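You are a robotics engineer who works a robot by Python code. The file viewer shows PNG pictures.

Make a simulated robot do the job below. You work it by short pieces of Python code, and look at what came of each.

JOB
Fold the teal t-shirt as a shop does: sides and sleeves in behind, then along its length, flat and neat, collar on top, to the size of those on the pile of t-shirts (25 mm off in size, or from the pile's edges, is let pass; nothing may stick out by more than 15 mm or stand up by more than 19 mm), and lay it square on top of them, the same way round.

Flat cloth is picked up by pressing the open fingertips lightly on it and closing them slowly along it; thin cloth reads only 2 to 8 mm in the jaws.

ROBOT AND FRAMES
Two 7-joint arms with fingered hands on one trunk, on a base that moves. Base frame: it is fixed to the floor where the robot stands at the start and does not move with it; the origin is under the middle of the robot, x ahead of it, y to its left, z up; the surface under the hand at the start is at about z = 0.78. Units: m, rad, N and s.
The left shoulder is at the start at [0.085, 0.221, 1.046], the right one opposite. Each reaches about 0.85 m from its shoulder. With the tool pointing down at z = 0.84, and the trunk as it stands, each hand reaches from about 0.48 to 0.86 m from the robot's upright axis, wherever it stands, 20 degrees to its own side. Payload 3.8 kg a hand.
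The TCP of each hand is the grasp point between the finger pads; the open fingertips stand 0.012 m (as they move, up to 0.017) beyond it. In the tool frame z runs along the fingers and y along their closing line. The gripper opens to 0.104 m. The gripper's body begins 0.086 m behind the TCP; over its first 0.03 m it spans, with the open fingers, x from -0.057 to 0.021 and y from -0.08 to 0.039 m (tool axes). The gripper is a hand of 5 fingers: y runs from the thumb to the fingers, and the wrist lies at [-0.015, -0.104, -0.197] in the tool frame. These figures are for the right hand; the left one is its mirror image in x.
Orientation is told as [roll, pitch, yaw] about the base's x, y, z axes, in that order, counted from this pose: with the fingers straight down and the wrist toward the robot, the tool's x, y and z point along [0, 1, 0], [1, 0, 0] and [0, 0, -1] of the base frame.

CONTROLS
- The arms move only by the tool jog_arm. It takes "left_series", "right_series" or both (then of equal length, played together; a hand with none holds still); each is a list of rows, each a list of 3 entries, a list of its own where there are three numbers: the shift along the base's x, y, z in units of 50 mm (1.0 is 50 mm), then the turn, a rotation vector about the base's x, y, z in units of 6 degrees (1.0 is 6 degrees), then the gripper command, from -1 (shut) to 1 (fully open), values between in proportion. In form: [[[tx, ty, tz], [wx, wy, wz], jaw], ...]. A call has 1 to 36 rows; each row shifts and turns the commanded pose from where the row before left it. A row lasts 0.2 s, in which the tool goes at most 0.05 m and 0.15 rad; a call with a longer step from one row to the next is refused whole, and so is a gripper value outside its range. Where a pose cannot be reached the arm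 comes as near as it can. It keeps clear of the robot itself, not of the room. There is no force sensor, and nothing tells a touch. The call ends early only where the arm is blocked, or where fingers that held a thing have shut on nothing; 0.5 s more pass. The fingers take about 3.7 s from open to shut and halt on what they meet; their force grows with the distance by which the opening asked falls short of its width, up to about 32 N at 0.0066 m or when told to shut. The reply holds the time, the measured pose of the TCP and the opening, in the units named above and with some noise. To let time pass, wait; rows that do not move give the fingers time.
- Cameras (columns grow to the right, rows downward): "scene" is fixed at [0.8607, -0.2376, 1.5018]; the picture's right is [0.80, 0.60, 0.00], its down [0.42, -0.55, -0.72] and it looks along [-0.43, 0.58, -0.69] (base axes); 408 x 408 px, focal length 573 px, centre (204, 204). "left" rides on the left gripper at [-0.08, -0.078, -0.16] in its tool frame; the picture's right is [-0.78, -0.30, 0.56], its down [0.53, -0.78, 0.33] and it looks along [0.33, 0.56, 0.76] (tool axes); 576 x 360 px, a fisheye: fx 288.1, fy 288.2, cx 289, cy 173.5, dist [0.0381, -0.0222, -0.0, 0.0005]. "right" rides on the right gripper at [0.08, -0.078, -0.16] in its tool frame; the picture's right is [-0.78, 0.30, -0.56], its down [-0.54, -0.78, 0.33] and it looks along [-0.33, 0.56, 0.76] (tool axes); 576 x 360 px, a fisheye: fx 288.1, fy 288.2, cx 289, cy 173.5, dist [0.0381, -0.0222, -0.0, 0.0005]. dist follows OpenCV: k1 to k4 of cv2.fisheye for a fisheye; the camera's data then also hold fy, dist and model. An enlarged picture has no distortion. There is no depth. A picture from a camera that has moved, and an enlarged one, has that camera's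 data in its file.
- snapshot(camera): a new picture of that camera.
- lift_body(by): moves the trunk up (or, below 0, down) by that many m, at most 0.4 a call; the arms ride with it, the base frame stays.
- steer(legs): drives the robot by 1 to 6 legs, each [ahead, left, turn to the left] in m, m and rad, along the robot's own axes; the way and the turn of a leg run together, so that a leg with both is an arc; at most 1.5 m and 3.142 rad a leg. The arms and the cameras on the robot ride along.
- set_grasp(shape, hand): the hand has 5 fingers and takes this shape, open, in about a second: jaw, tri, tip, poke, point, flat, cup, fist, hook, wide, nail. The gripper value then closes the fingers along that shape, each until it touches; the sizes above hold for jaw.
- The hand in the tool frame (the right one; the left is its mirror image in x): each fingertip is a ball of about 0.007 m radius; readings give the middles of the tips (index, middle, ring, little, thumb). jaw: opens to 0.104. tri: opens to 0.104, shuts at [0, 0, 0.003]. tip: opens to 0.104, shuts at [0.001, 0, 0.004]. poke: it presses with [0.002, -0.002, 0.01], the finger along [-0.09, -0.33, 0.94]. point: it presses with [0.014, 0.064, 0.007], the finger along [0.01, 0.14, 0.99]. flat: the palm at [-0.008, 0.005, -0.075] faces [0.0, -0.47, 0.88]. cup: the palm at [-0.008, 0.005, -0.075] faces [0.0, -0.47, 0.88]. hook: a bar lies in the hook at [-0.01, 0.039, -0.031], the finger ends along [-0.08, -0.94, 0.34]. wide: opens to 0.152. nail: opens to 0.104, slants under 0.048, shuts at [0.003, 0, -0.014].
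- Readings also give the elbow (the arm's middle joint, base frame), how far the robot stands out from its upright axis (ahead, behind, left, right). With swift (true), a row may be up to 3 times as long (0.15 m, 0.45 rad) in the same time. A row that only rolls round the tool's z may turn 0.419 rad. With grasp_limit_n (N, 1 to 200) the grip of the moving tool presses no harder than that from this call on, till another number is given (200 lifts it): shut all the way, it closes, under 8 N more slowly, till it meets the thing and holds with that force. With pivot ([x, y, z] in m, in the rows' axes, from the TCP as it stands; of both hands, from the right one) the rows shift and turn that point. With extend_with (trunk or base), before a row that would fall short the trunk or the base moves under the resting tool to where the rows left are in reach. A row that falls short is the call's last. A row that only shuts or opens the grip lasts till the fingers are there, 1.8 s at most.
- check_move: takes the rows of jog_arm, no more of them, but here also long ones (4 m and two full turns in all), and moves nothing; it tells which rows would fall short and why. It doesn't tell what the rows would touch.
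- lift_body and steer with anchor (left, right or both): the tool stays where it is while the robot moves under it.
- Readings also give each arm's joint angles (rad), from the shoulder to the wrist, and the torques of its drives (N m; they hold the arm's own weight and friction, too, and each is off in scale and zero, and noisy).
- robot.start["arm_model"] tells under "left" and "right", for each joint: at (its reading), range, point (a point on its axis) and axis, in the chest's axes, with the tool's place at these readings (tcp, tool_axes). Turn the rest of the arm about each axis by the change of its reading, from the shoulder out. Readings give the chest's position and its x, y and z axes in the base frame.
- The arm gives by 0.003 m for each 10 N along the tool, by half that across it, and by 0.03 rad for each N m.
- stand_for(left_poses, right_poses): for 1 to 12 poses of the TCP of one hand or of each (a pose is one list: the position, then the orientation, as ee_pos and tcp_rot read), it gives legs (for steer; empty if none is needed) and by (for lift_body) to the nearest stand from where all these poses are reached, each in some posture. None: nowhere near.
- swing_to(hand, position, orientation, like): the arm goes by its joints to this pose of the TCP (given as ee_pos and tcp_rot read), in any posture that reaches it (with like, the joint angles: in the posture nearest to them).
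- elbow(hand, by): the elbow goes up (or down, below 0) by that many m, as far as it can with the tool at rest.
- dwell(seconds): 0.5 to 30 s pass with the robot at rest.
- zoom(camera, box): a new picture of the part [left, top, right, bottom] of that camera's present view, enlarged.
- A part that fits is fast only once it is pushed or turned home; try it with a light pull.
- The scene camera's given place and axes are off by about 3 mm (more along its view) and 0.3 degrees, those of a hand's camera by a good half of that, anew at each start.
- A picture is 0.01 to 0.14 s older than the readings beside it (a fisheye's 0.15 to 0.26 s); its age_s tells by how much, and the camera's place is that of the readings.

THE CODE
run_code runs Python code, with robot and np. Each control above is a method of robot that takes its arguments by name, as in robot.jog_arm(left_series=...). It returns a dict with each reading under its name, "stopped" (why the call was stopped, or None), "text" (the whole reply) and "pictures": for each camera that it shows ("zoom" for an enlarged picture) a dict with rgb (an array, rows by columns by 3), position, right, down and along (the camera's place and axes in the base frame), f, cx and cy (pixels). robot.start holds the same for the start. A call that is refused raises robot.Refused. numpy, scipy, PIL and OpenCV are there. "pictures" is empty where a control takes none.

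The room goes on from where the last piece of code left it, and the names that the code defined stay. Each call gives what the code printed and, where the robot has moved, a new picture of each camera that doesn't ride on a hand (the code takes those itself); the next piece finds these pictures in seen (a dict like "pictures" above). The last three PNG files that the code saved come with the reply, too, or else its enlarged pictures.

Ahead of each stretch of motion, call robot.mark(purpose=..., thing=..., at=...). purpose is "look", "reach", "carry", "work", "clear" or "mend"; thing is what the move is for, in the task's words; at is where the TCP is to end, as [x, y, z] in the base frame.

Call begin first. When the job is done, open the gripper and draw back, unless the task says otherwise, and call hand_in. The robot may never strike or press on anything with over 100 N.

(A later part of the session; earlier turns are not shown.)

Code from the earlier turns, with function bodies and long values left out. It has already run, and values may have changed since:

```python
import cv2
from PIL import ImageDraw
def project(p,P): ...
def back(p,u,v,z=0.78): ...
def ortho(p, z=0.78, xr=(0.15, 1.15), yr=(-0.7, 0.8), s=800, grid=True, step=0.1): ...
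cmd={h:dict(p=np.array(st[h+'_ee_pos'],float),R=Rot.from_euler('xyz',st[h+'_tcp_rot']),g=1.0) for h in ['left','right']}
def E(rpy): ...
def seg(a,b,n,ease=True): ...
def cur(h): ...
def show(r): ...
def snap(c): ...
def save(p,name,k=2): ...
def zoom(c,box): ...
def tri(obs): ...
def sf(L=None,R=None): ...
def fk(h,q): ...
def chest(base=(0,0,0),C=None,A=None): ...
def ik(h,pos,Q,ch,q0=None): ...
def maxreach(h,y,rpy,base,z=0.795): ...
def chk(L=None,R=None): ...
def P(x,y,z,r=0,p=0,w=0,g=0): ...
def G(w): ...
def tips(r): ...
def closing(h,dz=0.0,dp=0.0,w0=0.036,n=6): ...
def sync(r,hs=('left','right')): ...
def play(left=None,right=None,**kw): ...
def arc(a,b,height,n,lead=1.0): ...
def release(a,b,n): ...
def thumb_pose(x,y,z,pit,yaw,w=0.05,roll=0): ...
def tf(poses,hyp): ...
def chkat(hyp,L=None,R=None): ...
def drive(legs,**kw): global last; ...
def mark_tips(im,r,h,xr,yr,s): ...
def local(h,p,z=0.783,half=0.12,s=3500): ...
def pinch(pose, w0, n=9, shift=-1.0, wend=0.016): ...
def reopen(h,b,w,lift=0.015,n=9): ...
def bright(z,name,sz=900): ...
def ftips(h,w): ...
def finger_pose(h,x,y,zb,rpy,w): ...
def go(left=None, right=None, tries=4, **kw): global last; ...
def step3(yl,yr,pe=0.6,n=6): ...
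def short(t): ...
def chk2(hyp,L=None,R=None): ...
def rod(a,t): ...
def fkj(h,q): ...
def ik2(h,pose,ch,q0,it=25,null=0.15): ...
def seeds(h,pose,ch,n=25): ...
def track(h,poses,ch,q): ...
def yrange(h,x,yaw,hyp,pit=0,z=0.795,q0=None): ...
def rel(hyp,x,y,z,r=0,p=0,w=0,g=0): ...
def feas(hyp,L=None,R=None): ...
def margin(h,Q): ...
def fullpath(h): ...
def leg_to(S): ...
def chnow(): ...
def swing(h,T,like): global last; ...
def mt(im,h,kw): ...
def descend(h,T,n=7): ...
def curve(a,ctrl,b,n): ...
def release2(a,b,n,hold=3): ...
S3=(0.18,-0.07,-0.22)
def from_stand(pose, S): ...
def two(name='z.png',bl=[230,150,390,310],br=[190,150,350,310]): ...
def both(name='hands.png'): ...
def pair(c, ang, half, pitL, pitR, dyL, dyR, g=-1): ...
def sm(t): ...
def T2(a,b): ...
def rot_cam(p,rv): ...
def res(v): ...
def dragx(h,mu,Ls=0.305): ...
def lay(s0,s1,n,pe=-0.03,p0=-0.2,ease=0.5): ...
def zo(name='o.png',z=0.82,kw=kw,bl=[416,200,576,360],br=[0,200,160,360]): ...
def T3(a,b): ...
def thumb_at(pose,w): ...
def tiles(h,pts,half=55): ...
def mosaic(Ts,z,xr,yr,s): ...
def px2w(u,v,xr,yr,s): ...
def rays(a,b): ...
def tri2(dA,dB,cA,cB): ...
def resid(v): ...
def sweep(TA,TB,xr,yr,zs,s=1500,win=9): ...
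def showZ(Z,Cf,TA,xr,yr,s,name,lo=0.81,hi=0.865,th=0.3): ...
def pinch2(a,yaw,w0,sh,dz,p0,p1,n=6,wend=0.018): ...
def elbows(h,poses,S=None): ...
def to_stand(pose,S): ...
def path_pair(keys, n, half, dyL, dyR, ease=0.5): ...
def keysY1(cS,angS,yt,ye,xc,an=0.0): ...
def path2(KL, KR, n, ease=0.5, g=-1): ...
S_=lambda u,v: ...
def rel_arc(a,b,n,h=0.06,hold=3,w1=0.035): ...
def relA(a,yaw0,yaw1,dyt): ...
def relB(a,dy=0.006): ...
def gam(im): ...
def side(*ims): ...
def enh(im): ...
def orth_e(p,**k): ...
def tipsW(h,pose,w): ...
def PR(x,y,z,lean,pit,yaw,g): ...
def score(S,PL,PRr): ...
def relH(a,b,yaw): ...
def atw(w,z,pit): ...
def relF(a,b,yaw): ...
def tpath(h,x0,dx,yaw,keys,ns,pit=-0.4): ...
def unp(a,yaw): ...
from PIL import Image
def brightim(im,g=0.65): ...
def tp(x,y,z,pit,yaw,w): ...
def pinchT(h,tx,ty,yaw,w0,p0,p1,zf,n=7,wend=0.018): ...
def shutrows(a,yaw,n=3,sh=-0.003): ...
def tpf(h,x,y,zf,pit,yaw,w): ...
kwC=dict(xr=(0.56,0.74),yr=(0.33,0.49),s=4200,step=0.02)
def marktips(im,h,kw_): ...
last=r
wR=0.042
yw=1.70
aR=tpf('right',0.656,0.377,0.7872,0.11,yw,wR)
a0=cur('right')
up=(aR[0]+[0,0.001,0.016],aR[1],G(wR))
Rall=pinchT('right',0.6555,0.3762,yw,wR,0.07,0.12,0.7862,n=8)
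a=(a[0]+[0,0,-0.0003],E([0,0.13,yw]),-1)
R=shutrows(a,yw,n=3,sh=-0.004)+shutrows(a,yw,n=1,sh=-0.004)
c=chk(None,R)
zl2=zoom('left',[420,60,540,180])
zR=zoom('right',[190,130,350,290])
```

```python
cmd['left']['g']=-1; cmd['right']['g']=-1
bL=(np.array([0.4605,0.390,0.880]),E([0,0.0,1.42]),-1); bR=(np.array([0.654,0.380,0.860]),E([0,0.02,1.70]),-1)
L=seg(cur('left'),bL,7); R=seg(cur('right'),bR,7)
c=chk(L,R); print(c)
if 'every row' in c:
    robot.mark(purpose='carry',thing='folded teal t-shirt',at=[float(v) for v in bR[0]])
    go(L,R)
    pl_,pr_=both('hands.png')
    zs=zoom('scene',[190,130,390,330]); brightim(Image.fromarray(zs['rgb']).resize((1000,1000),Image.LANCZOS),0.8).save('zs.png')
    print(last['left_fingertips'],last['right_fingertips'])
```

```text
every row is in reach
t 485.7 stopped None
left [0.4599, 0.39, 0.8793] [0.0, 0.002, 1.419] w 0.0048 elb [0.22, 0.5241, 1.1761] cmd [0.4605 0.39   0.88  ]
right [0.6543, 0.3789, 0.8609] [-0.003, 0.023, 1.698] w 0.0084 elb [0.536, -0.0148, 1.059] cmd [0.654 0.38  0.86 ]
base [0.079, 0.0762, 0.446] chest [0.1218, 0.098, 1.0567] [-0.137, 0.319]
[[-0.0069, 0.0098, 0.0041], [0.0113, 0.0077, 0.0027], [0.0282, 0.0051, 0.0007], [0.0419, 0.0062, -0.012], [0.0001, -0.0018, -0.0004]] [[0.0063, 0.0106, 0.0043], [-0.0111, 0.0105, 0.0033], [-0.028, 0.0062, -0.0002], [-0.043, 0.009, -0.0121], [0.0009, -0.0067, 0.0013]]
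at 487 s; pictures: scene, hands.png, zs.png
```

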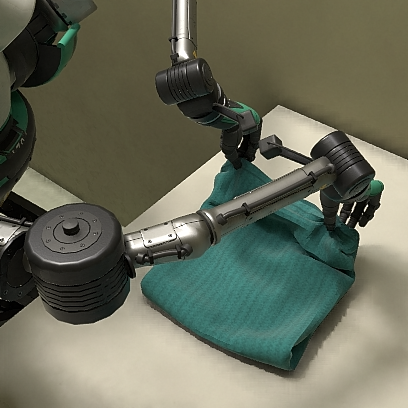

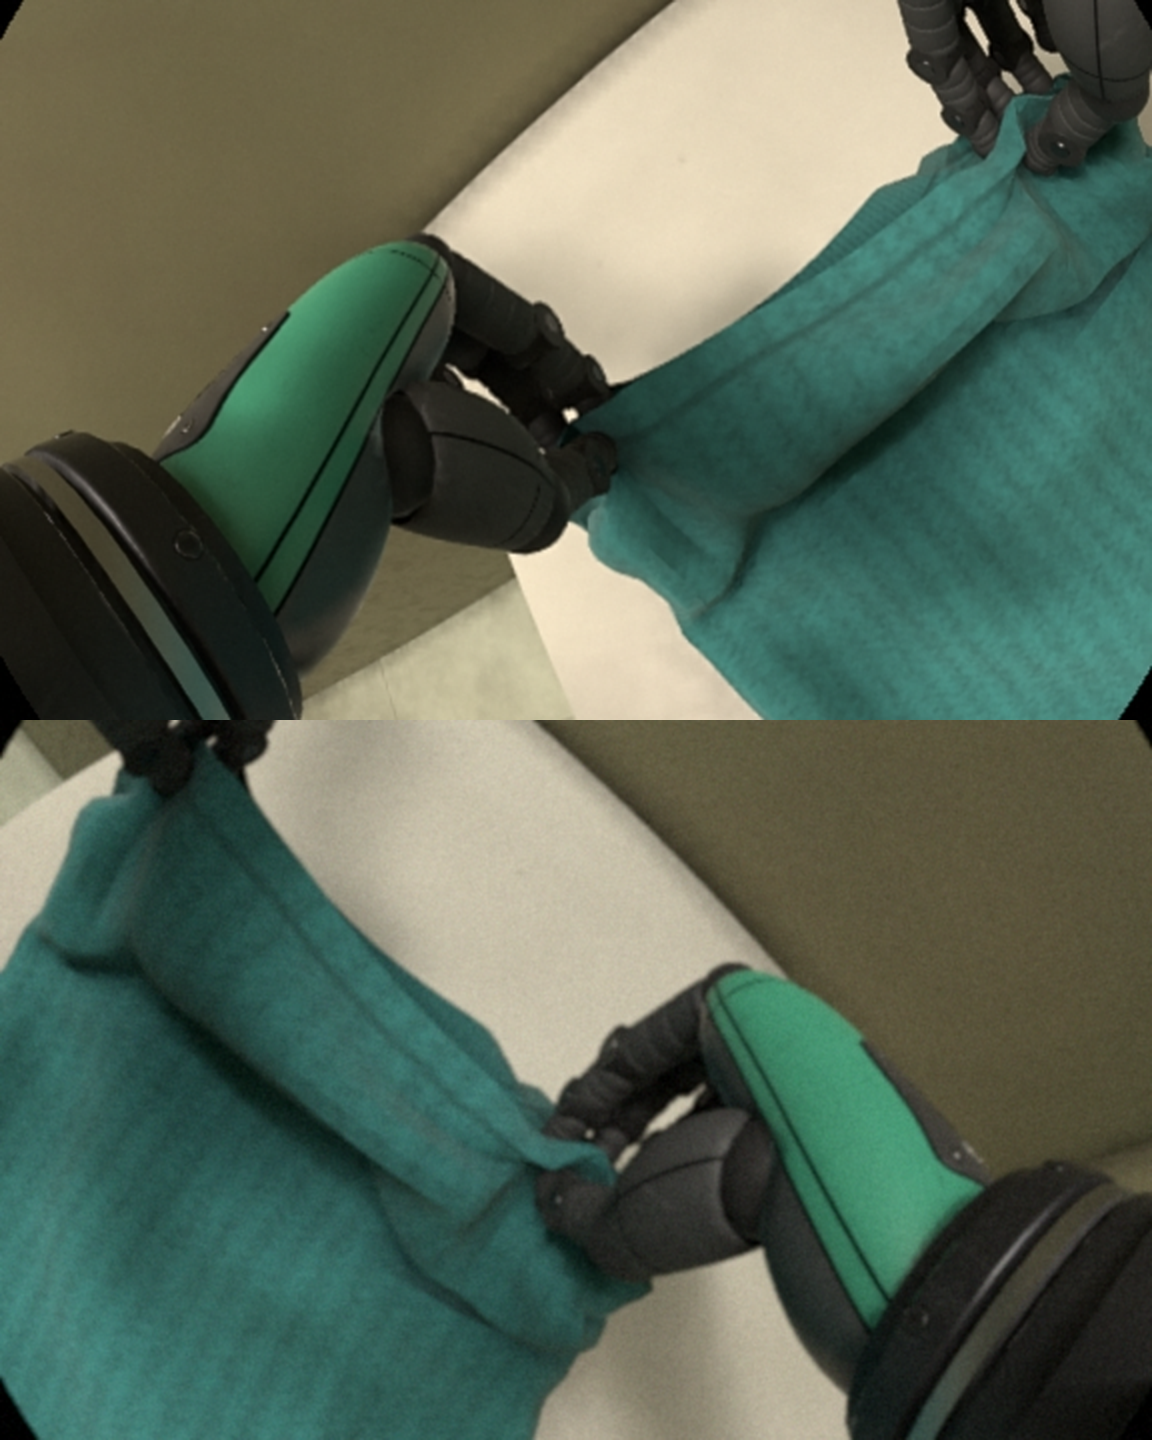

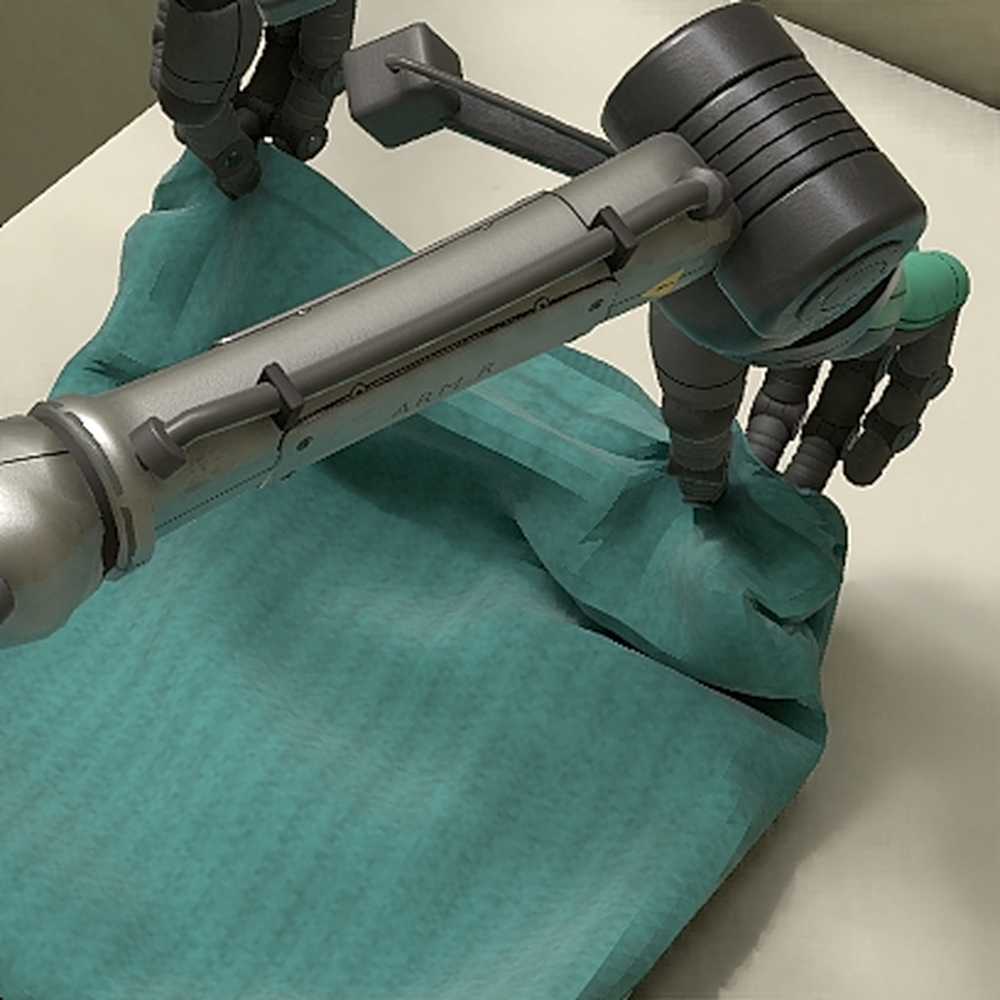

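```python
def keyp(cx,cy,cz,ang,pit,dz=0.023,half=0.100,dyL=1.36,dyR=1.60):
    d=np.array([np.cos(ang),np.sin(ang)])*half
    return [cx-d[0],cy-d[1],cz+dz/2,pit,ang+dyL],[cx+d[0],cy+d[1],cz-dz/2,pit,ang+dyR]
cmd['left']['g']=-1; cmd['right']['g']=-1
K0=([0.4605,0.390,0.880,0,1.42],[0.654,0.380,0.860,0.02,1.70])
Ks=[K0,keyp(0.564,0.342,0.96,0.03,-0.04,half=0.099),keyp(0.576,0.292,1.05,0.03,-0.10),keyp(0.605,0.262,1.115,-0.30,-0.18)]
KL=[k[0] for k in Ks]; KR=[k[1] for k in Ks]
L,R=path2(KL,KR,18)
c=chk(L,R); print(c)
print(elbows('left',L[::4]+[L[-1]])); print(elbows('right',R[::4]+[R[-1]]))
```

```text
every row is in reach
[([0.22, 0.52, 1.19], np.float64(0.0)), ([0.22, 0.49, 1.22], np.float64(0.0)), ([0.22, 0.45, 1.25], np.float64(0.0)), ([0.22, 0.41, 1.27], np.float64(0.0)), ([0.21, 0.42, 1.28], np.float64(0.0)), ([0.21, 0.42, 1.28], np.float64(0.0))]
[([0.54, -0.02, 1.06], np.float64(0.0)), ([0.54, -0.04, 1.08], np.float64(0.0)), ([0.54, -0.07, 1.1], np.float64(0.0)), ([0.53, -0.1, 1.12], np.float64(0.0)), ([0.52, -0.15, 1.14], np.float64(0.0)), ([0.52, -0.16, 1.14], np.float64(0.0))]
at 487 s; pictures: scene
```

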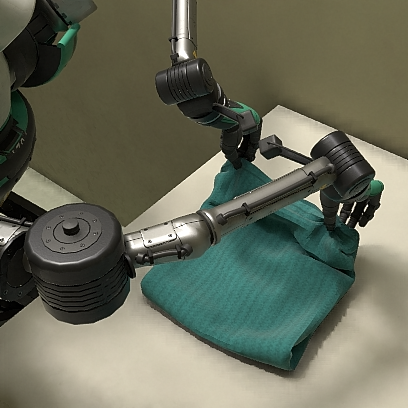

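```python
robot.mark(purpose='carry',thing='folded teal t-shirt',at=[float(v) for v in R[-1][0]])
go(L,R)
pl_,pr_=both('hands.png')
ps=snap('scene'); brightim(Image.fromarray(ps['rgb']).resize((1000,1000),Image.LANCZOS),0.8).save('zs.png')
print(last['left_fingertips'],last['right_fingertips'])
```

```text
t 490.7 stopped None
left [0.5098, 0.2917, 1.1259] [-0.002, -0.18, 1.065] w 0.0048 elb [0.214, 0.426, 1.2709] cmd [0.5095 0.2916 1.1265]
right [0.7008, 0.2316, 1.1033] [0.0, -0.176, 1.297] w 0.007 elb [0.52, -0.1578, 1.1399] cmd [0.7005 0.2324 1.1035]
base [0.079, 0.0763, 0.446] chest [0.1221, 0.0979, 1.0566] [-0.137, 0.319]
[[-0.0069, 0.0098, 0.0041], [0.0113, 0.0077, 0.0027], [0.0282, 0.0051, 0.0007], [0.0419, 0.0062, -0.012], [0.0001, -0.0018, -0.0004]] [[0.0063, 0.0106, 0.0043], [-0.0097, 0.0118, 0.0038], [-0.0277, 0.0075, 0.0007], [-0.0422, 0.0082, -0.0119], [0.0001, -0.0069, 0.0018]]
at 492 s; pictures: scene, hands.png, zs.png
```

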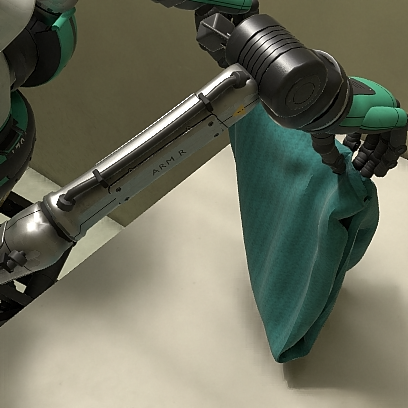

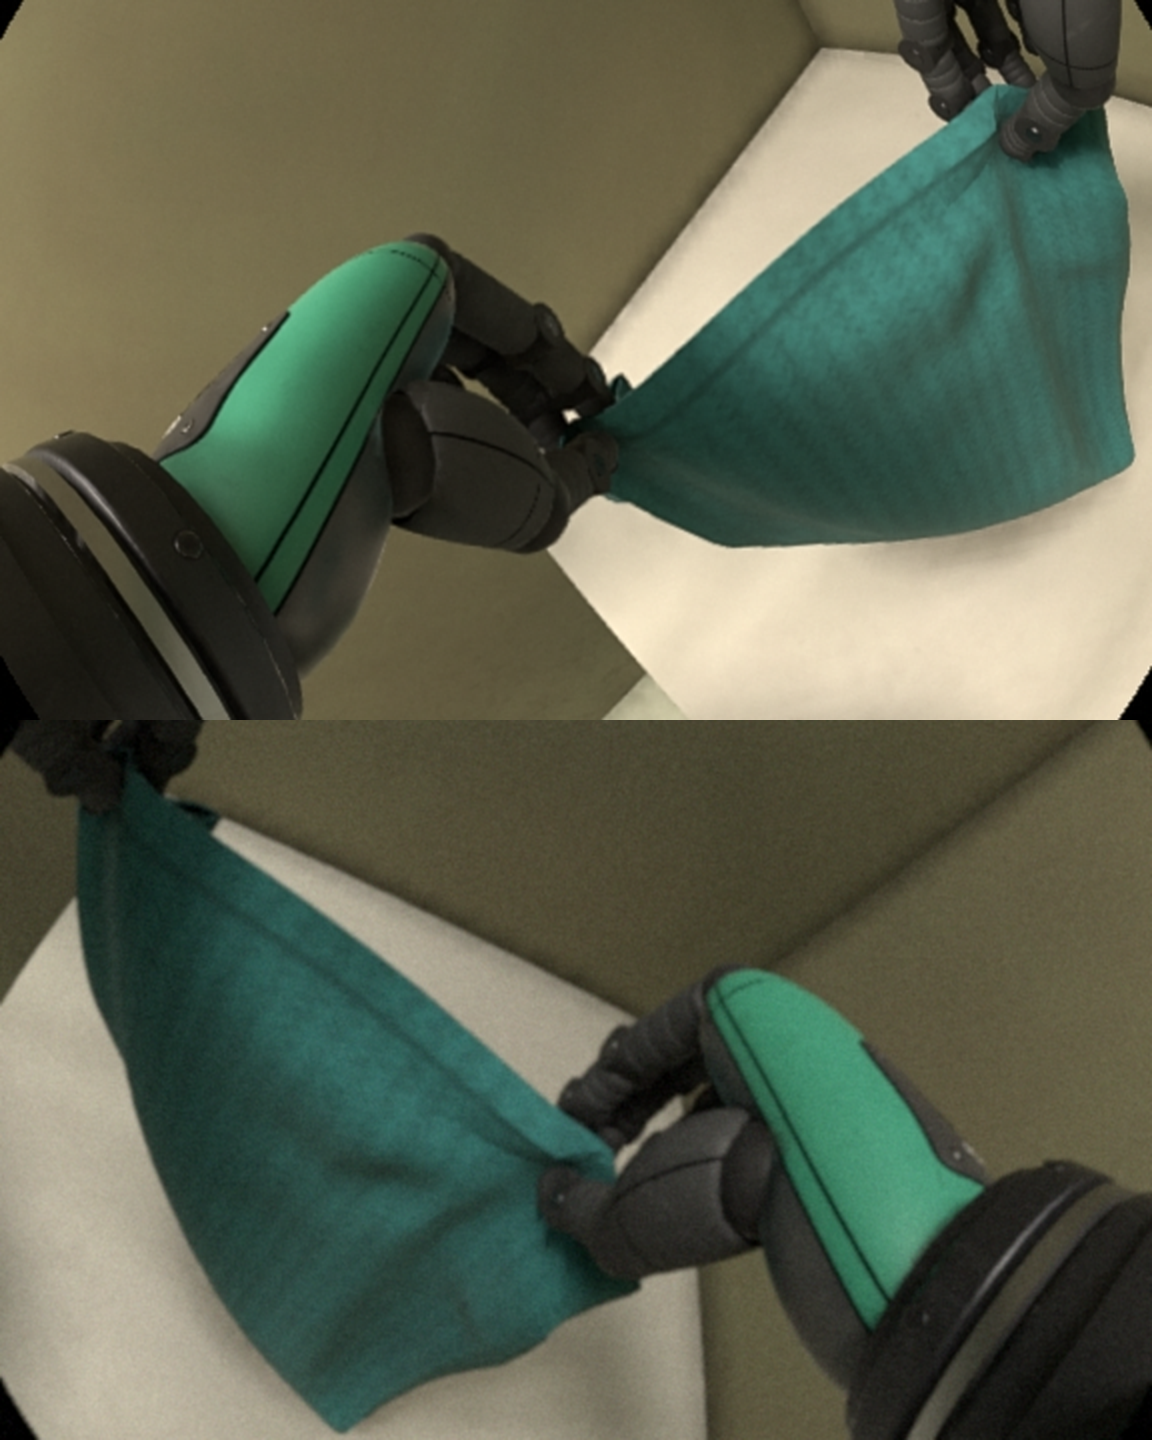

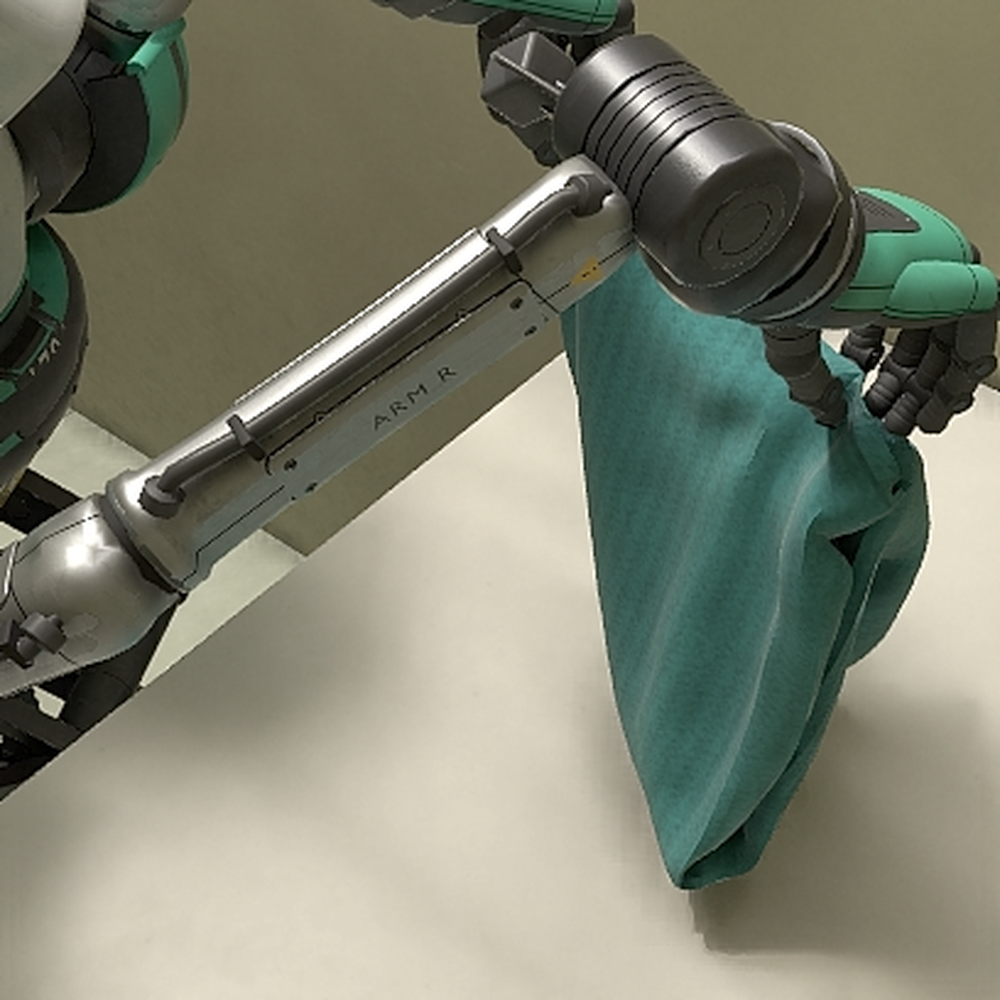

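```python
A=tri([(ps,278.7,362.3),(pl_,566,230),(pr_,171,356)]); print('far corner',A, tri([(ps,278.7,362.3),(pr_,171,356)]), tri([(ps,278.7,362.3),(pl_,566,230)]))
B=tri([(pl_,365,273.5),(pr_,62,168)]); print('near corner',B)
for z in [0.82,0.84,0.86,0.88]:
    q=back(pl_,365,273.5,z); u,v,ok=project(pr_,q[None]); us,vs,_=project(ps,q[None]); print(z,np.round(q,3),np.round([u[0]*2,v[0]*2+720]),np.round([us[0]/.408,vs[0]/.408]))
# view of the hanging plane
def planeview(p,c,ang,off=0.0,s=2200,ur=(-0.2,0.2),zr=(0.78,1.16)):
    W=int((ur[1]-ur[0])*s); H=int((zr[1]-zr[0])*s)
    U=ur[0]+(np.arange(W)+.5)/s; Z=zr[1]-(np.arange(H)+.5)/s
    ZZ,UU=np.meshgrid(Z,U,indexing='ij'); d=np.array([np.cos(ang),np.sin(ang)]); n=np.array([-d[1],d[0]])
    X=np.stack([c[0]+UU*d[0]+off*n[0],c[1]+UU*d[1]+off*n[1],ZZ],-1)
    u,v,ok=project(p,X); u=np.where(ok,u,-100); v=np.where(ok,v,-100)
    im=Image.fromarray(cv2.remap(p['rgb'],(u-.5).astype(np.float32),(v-.5).astype(np.float32),cv2.INTER_CUBIC))
    dr=ImageDraw.Draw(im,'RGBA')
    for x in np.arange(ur[0],ur[1],0.05): dr.line([((x-ur[0])*s,0),((x-ur[0])*s,H)],fill=(255,255,0,70)); dr.text(((x-ur[0])*s+2,2),f'{x:.2f}',fill=(255,0,0,255))
    for z in np.arange(0.8,zr[1],0.05): dr.line([(0,(zr[1]-z)*s),(W,(zr[1]-z)*s)],fill=(255,255,0,70)); dr.text((2,(zr[1]-z)*s),f'{z:.2f}',fill=(255,0,0,255))
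    return im
ims=[planeview(p,(0.605,0.262),-0.30,off=-0.01,s=1500) for p in (pl_,pr_,ps)]
im=Image.new('RGB',(ims[0].width*3,ims[0].height)); [im.paste(a,(i*a.width,0)) for i,a in enumerate(ims)]; brightim(im).save('o.png')
zs=zoom('scene',[215,120,405,390]); brightim(Image.fromarray(zs['rgb']).resize((1100,1100),Image.LANCZOS),0.7).save('zs.png')
```

```text
far corner (array([0.7007, 0.1327, 0.8427]), [0.0021, 0.006, 0.0046]) (array([0.7033, 0.1326, 0.8478]), [0.0009, 0.0009]) (array([0.6985, 0.1332, 0.8403]), [0.0037, 0.0037])
near corner (array([0.48  , 0.4009, 0.7555]), [0.0054, 0.0054])
0.82 [0.486 0.376 0.82 ] [ 120. 1039.] [598. 498.]
0.84 [0.488 0.366 0.84 ] [ 117. 1036.] [594. 485.]
0.86 [0.49  0.357 0.86 ] [ 114. 1034.] [590. 473.]
0.88 [0.492 0.347 0.88 ] [ 110. 1031.] [586. 459.]
at 493 s; pictures: o.png, zs.png
```

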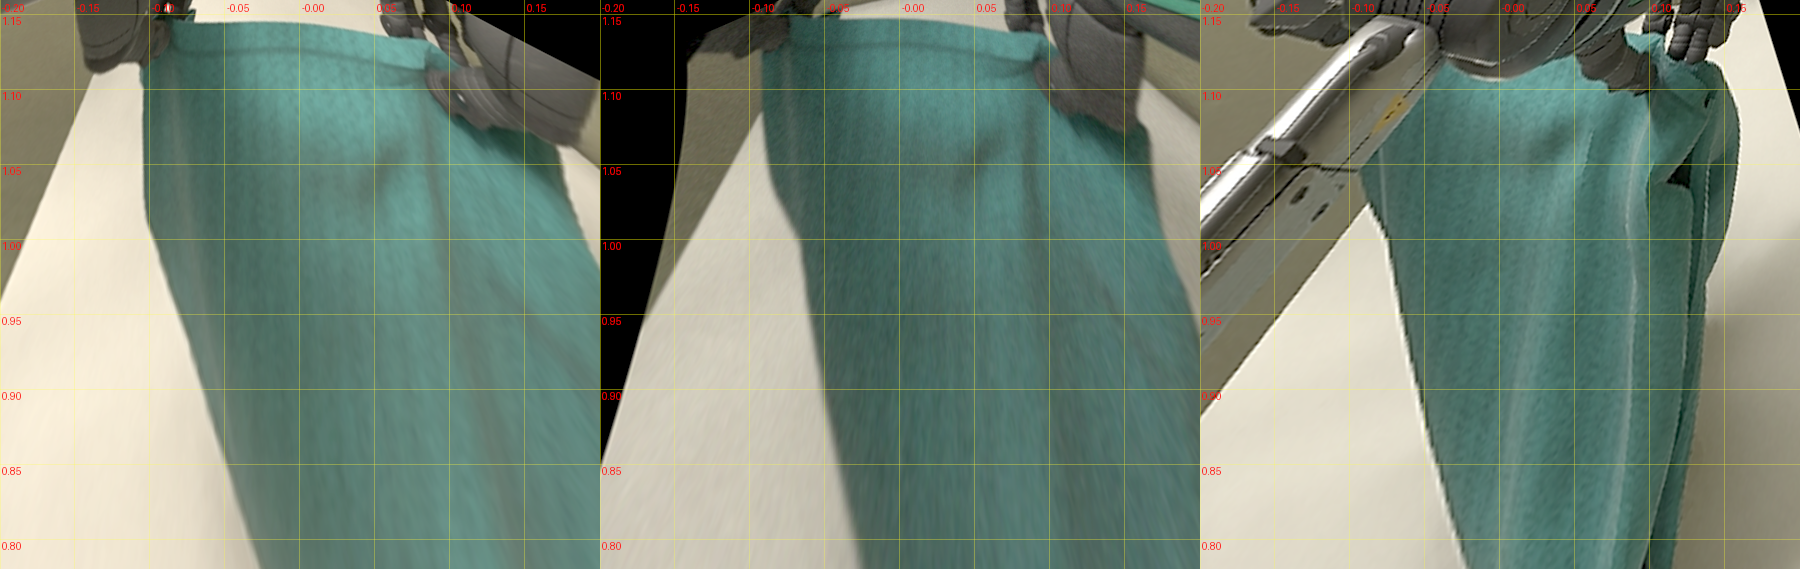

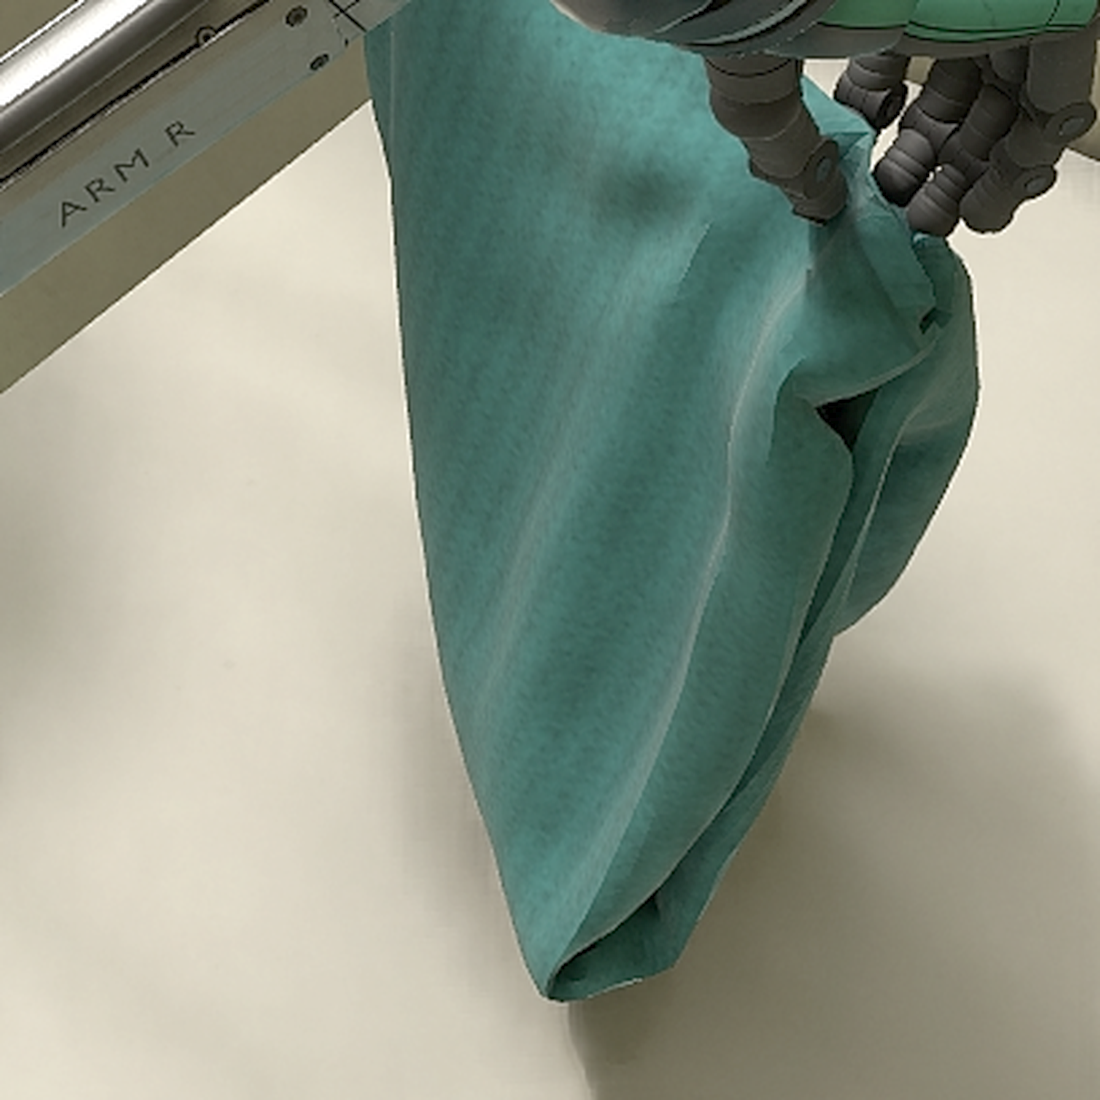

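```python
pl_,pr_=both('hands.png'); ps=snap('scene'); brightim(Image.fromarray(ps['rgb']).resize((1020,1020),Image.LANCZOS),0.8).save('zs.png')
```

```text
at 493 s; pictures: hands.png, zs.png
```

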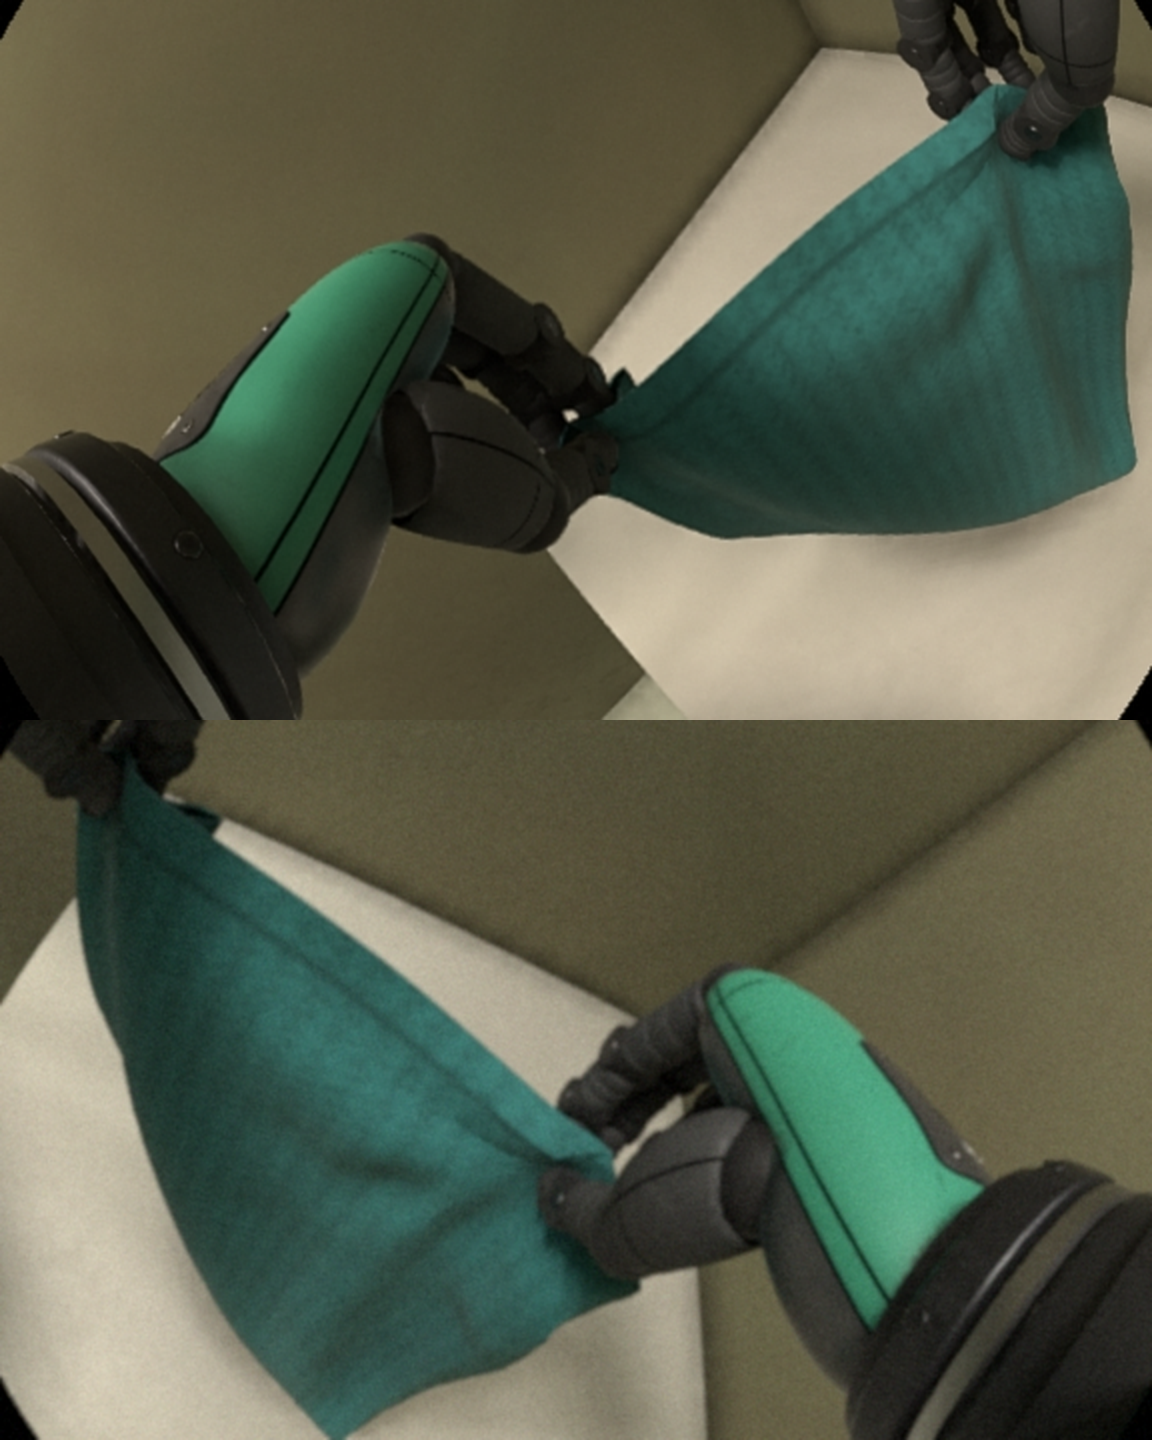

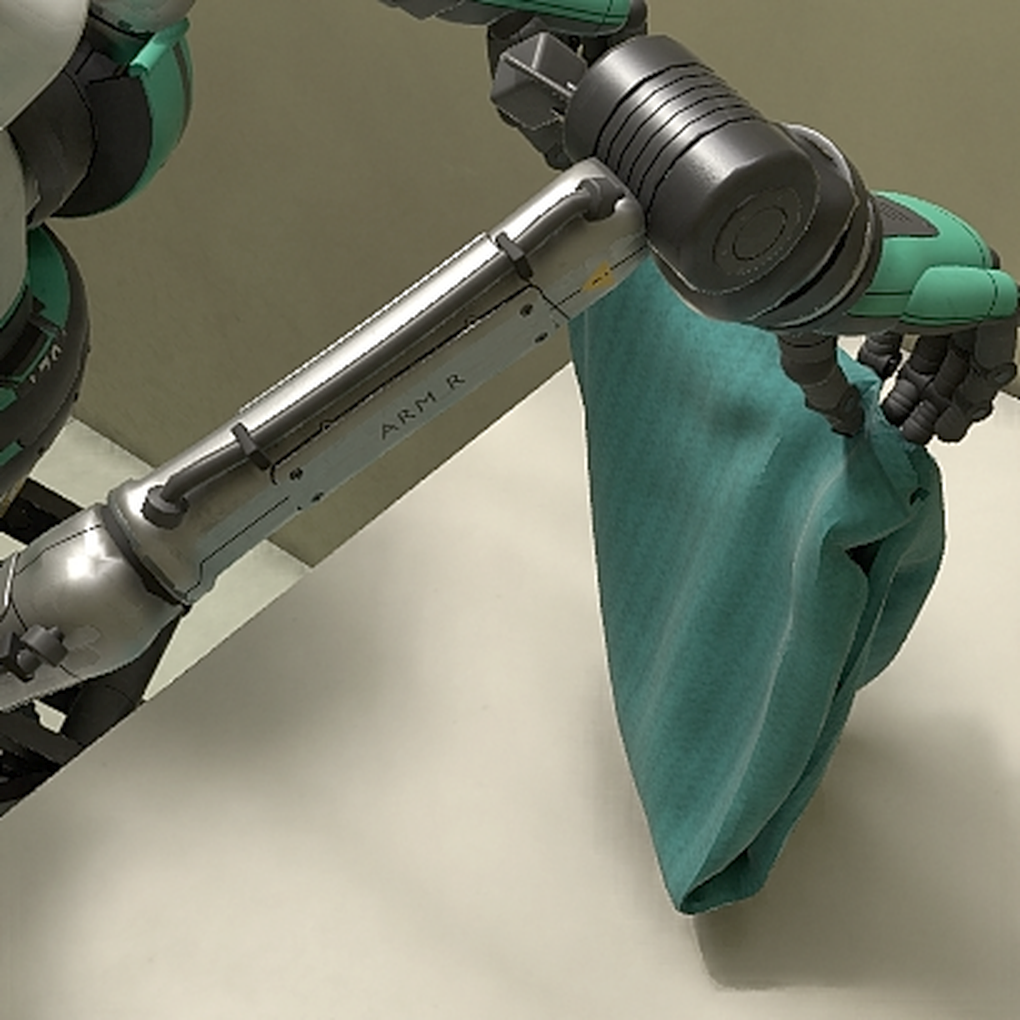

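```python
def tealmask(p):
    a=p['rgb'].astype(float); return ((a[...,1]-a[...,0])>0.25*a[...,1])&(a[...,1]>12)
mL,mR,mS=tealmask(pl_),tealmask(pr_),tealmask(ps)
def inside(m,p,X):
    u,v,ok=project(p,X); ui=np.clip(u.astype(int),0,m.shape[1]-1); vi=np.clip(v.astype(int),0,m.shape[0]-1)
    return m[vi,ui]&ok
for u in [320,340,362,380,400,425,450,475,500,525,545,560]:
    col=np.where(mL[:,u])[0]; v=col.max()
    zs_=np.arange(0.76,1.12,0.002); X=np.array([back(pl_,u+.5,v+.5,z) for z in zs_])
    iS=inside(mS,ps,X); iR=inside(mR,pr_,X)
    def rng(i):
        w=np.where(i)[0]; return (round(zs_[w.min()],3),round(zs_[w.max()],3)) if len(w) else None
    print(u,v,'scene',rng(iS),'right',rng(iR), np.round(X[np.where(iS)[0].max()],3) if iS.any() else None, np.round(X[np.where(iS)[0].min()],3) if iS.any() else None)
```

```text
320 252 scene (np.float64(0.76), np.float64(1.018)) right (np.float64(0.76), np.float64(1.064)) [0.492 0.337 1.018] [0.456 0.518 0.76 ]
340 261 scene (np.float64(0.76), np.float64(1.028)) right (np.float64(0.76), np.float64(1.02)) [0.5   0.304 1.028] [0.468 0.465 0.76 ]
362 267 scene (np.float64(0.76), np.float64(0.986)) right (np.float64(0.76), np.float64(0.948)) [0.505 0.303 0.986] [0.487 0.417 0.76 ]
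380 264 scene (np.float64(0.76), np.float64(0.978)) right (np.float64(0.76), np.float64(0.92)) [0.519 0.291 0.978] [0.512 0.39  0.76 ]
400 263 scene (np.float64(0.76), np.float64(0.98)) right (np.float64(0.76), np.float64(0.922)) [0.532 0.272 0.98 ] [0.535 0.358 0.76 ]
425 261 scene (np.float64(0.76), np.float64(0.978)) right (np.float64(0.76), np.float64(0.932)) [0.548 0.252 0.978] [0.562 0.32  0.76 ]
450 262 scene (np.float64(0.76), np.float64(0.94)) right (np.float64(0.76), np.float64(0.896)) [0.564 0.238 0.94 ] [0.584 0.28  0.76 ]
475 260 scene (np.float64(0.76), np.float64(0.926)) right (np.float64(0.76), np.float64(0.876)) [0.582 0.217 0.926] [0.609 0.244 0.76 ]
500 259 scene (np.float64(0.834), np.float64(0.844)) right (np.float64(0.76), np.float64(0.794)) [0.614 0.2   0.844] [0.616 0.2   0.834]
525 250 scene (np.float64(0.874), np.float64(0.918)) right (np.float64(0.76), np.float64(0.802)) [0.622 0.171 0.918] [0.634 0.173 0.874]
545 241 scene (np.float64(0.808), np.float64(0.958)) right (np.float64(0.76), np.float64(0.784)) [0.629 0.155 0.958] [0.678 0.152 0.808]
560 236 scene (np.float64(0.862), np.float64(0.97)) right None [0.636 0.142 0.97 ] [0.676 0.136 0.862]
at 493 s; pictures: none, as the robot has not moved
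```

```python
print(S3)
def K2P(k,g=-1): return (np.array(k[:3],float),E([0,k[3],k[4]]),g)
for S in [(0.18,-0.07,-0.22),(0.18,-0.10,-0.10),(0.18,-0.14,0.0),(0.18,-0.18,0.05)]:
    print('S',S)
    for cx,pit in [(0.94,-0.5),(0.96,-0.7),(0.98,-0.9)]:
        kl,kr=keyp(cx,-0.375,1.08,-np.pi/2+0.45,pit,dz=0.015)
        print('  ',cx,pit,np.round(kr[:2],3),'L',elbows('left',[K2P(kl)]*2,S)[-1],'R',elbows('right',[K2P(kr)]*2,S)[-1])
    for cx,z,pit in [(0.78,0.99,-0.6),(0.665,0.845,-0.6),(0.665,0.845,-0.3),(0.58,0.85,-0.3),(0.58,0.83,0.0)]:
        kl,kr=keyp(cx,-0.385,z,-np.pi/2,pit,dz=0.0)
        print('  ',cx,pit,np.round(kr[:2],3),'L',elbows('left',[K2P(kl)]*2,S)[-1],'R',elbows('right',[K2P(kr)]*2,S)[-1])
```

```text
(0.18, -0.07, -0.22)
S (0.18, -0.07, -0.22)
   0.94 -0.5 [ 0.983 -0.465] L ([0.52, -0.05, 1.14], np.float64(0.0)) R ([0.47, -0.43, 1.1], np.float64(0.126))
   0.96 -0.7 [ 1.003 -0.465] L ([0.53, -0.05, 1.14], np.float64(0.0)) R ([0.49, -0.34, 1.14], np.float64(0.271))
   0.98 -0.9 [ 1.023 -0.465] L ([0.53, -0.05, 1.12], np.float64(0.0)) R ([0.49, -0.41, 1.09], np.float64(0.176))
   0.78 -0.6 [ 0.78  -0.485] L ([0.55, 0.08, 1.21], np.float64(0.0)) R ([0.27, -0.59, 1.07], np.float64(0.0))
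   0.665 -0.6 [ 0.665 -0.485] L ([0.55, 0.01, 1.17], np.float64(0.0)) R ([0.16, -0.59, 1.03], np.float64(0.0))
   0.665 -0.3 [ 0.665 -0.485] L ([0.57, 0.04, 1.17], np.float64(0.0)) R ([0.19, -0.6, 1.04], np.float64(0.0))
   0.58 -0.3 [ 0.58  -0.485] L ([0.54, 0.01, 1.19], np.float64(0.0)) R ([0.1, -0.57, 1.03], np.float64(0.0))
   0.58 0.0 [ 0.58  -0.485] L ([0.57, 0.04, 1.16], np.float64(0.0)) R ([0.16, -0.59, 1.04], np.float64(0.0))
S (0.18, -0.1, -0.1)
   0.94 -0.5 [ 0.983 -0.465] L ([0.52, -0.04, 1.13], np.float64(0.008)) R ([0.51, -0.42, 1.12], np.float64(0.043))
   0.96 -0.7 [ 1.003 -0.465] L ([0.53, -0.04, 1.11], np.float64(0.005)) R ([0.49, -0.48, 1.07], np.float64(0.027))
   0.98 -0.9 [ 1.023 -0.465] L ([0.53, -0.04, 1.09], np.float64(0.006)) R ([0.52, -0.4, 1.12], np.float64(0.168))
   0.78 -0.6 [ 0.78  -0.485] L ([0.53, 0.08, 1.2], np.float64(0.0)) R ([0.28, -0.62, 1.06], np.float64(0.0))
   0.665 -0.6 [ 0.665 -0.485] L ([0.54, 0.01, 1.17], np.float64(0.0)) R ([0.16, -0.61, 1.01], np.float64(0.0))
   0.665 -0.3 [ 0.665 -0.485] L ([0.55, 0.04, 1.17], np.float64(0.0)) R ([0.2, -0.62, 1.04], np.float64(0.0))
   0.58 -0.3 [ 0.58  -0.485] L ([0.53, 0.02, 1.19], np.float64(0.0)) R ([0.11, -0.59, 1.03], np.float64(0.006))
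   0.58 0.0 [ 0.58  -0.485] L ([0.55, 0.04, 1.16], np.float64(0.0)) R ([0.16, -0.61, 1.03], np.float64(0.0))
S (0.18, -0.14, 0.0)
   0.94 -0.5 [ 0.983 -0.465] L ([0.51, -0.05, 1.14], np.float64(0.008)) R ([0.51, -0.51, 1.1], np.float64(0.0))
   0.96 -0.7 [ 1.003 -0.465] L ([0.52, -0.05, 1.12], np.float64(0.005)) R ([0.51, -0.52, 1.08], np.float64(0.0))
   0.98 -0.9 [ 1.023 -0.465] L ([0.53, -0.05, 1.09], np.float64(0.006)) R ([0.52, -0.51, 1.05], np.float64(0.0))
   0.78 -0.6 [ 0.78  -0.485] L ([0.52, 0.07, 1.2], np.float64(0.0)) R ([0.29, -0.65, 1.05], np.float64(0.0))
   0.665 -0.6 [ 0.665 -0.485] L ([0.52, 0.01, 1.17], np.float64(0.0)) R ([0.17, -0.63, 1.0], np.float64(0.0))
   0.665 -0.3 [ 0.665 -0.485] L ([0.53, 0.05, 1.17], np.float64(0.0)) R ([0.21, -0.65, 1.03], np.float64(0.0))
   0.58 -0.3 [ 0.58  -0.485] L ([0.51, 0.02, 1.19], np.float64(0.0)) R ([0.14, -0.62, 1.08], np.float64(0.036))
   0.58 0.0 [ 0.58  -0.485] L ([0.53, 0.05, 1.17], np.float64(0.0)) R ([0.18, -0.64, 1.03], np.float64(0.005))
S (0.18, -0.18, 0.05)
   0.94 -0.5 [ 0.983 -0.465] L ([0.5, -0.07, 1.17], np.float64(0.0)) R ([0.51, -0.57, 1.1], np.float64(0.0))
   0.96 -0.7 [ 1.003 -0.465] L ([0.5, -0.07, 1.16], np.float64(0.0)) R ([0.51, -0.57, 1.07], np.float64(0.0))
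   0.98 -0.9 [ 1.023 -0.465] L ([0.51, -0.07, 1.14], np.float64(0.0)) R ([0.51, -0.57, 1.04], np.float64(0.0))
   0.78 -0.6 [ 0.78  -0.485] L ([0.5, 0.07, 1.2], np.float64(0.0)) R ([0.31, -0.69, 1.05], np.float64(0.0))
   0.665 -0.6 [ 0.665 -0.485] L ([0.52, 0.01, 1.17], np.float64(0.0)) R ([0.21, -0.68, 1.03], np.float64(0.018))
   0.665 -0.3 [ 0.665 -0.485] L ([0.52, 0.04, 1.17], np.float64(0.0)) R ([0.24, -0.69, 1.03], np.float64(0.003))
   0.58 -0.3 [ 0.58  -0.485] L ([0.51, 0.02, 1.2], np.float64(0.0)) R ([0.18, -0.66, 1.11], np.float64(0.061))
   0.58 0.0 [ 0.58  -0.485] L ([0.52, 0.05, 1.17], np.float64(0.0)) R ([0.22, -0.68, 1.05], np.float64(0.027))
at 493 s; pictures: none, as the robot has not moved
```

```python
cmd['left']['g']=-1; cmd['right']['g']=-1
K0=keyp(0.605,0.262,1.115,-0.30,-0.18)
K1=keyp(0.635,0.245,1.122,-0.46,-0.32,dz=0.012,half=0.1015,dyL=1.41,dyR=1.68)
K2=keyp(0.660,0.225,1.128,-0.62,-0.45,dz=0.0,half=0.103,dyL=1.46,dyR=1.76)
L,R=path2([K0[0],K1[0],K2[0]],[K0[1],K1[1],K2[1]],9)
c=chk(L,R); print(c)
if 'every row' in c:
    robot.mark(purpose='carry',thing='folded teal t-shirt',at=[float(v) for v in R[-1][0]])
    go(L,R)
    import time; time.sleep(1.0)
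    pl_,pr_=both('hands.png'); ps=snap('scene'); brightim(Image.fromarray(ps['rgb']).resize((1020,1020),Image.LANCZOS),0.8).save('zs.png')
```

```text
every row is in reach
t 494.8 stopped None
left [0.5761, 0.2844, 1.1272] [-0.003, -0.454, 0.841] w 0.0048 elb [0.2292, 0.4101, 1.268] cmd [0.5762 0.2848 1.128 ]
right [0.7438, 0.1641, 1.1278] [0.0, -0.441, 1.141] w 0.0068 elb [0.4972, -0.2321, 1.1119] cmd [0.7438 0.1652 1.128 ]
base [0.079, 0.0762, 0.446] chest [0.1217, 0.0977, 1.0578] [-0.137, 0.319]
at 496 s; pictures: scene, hands.png, zs.png
```

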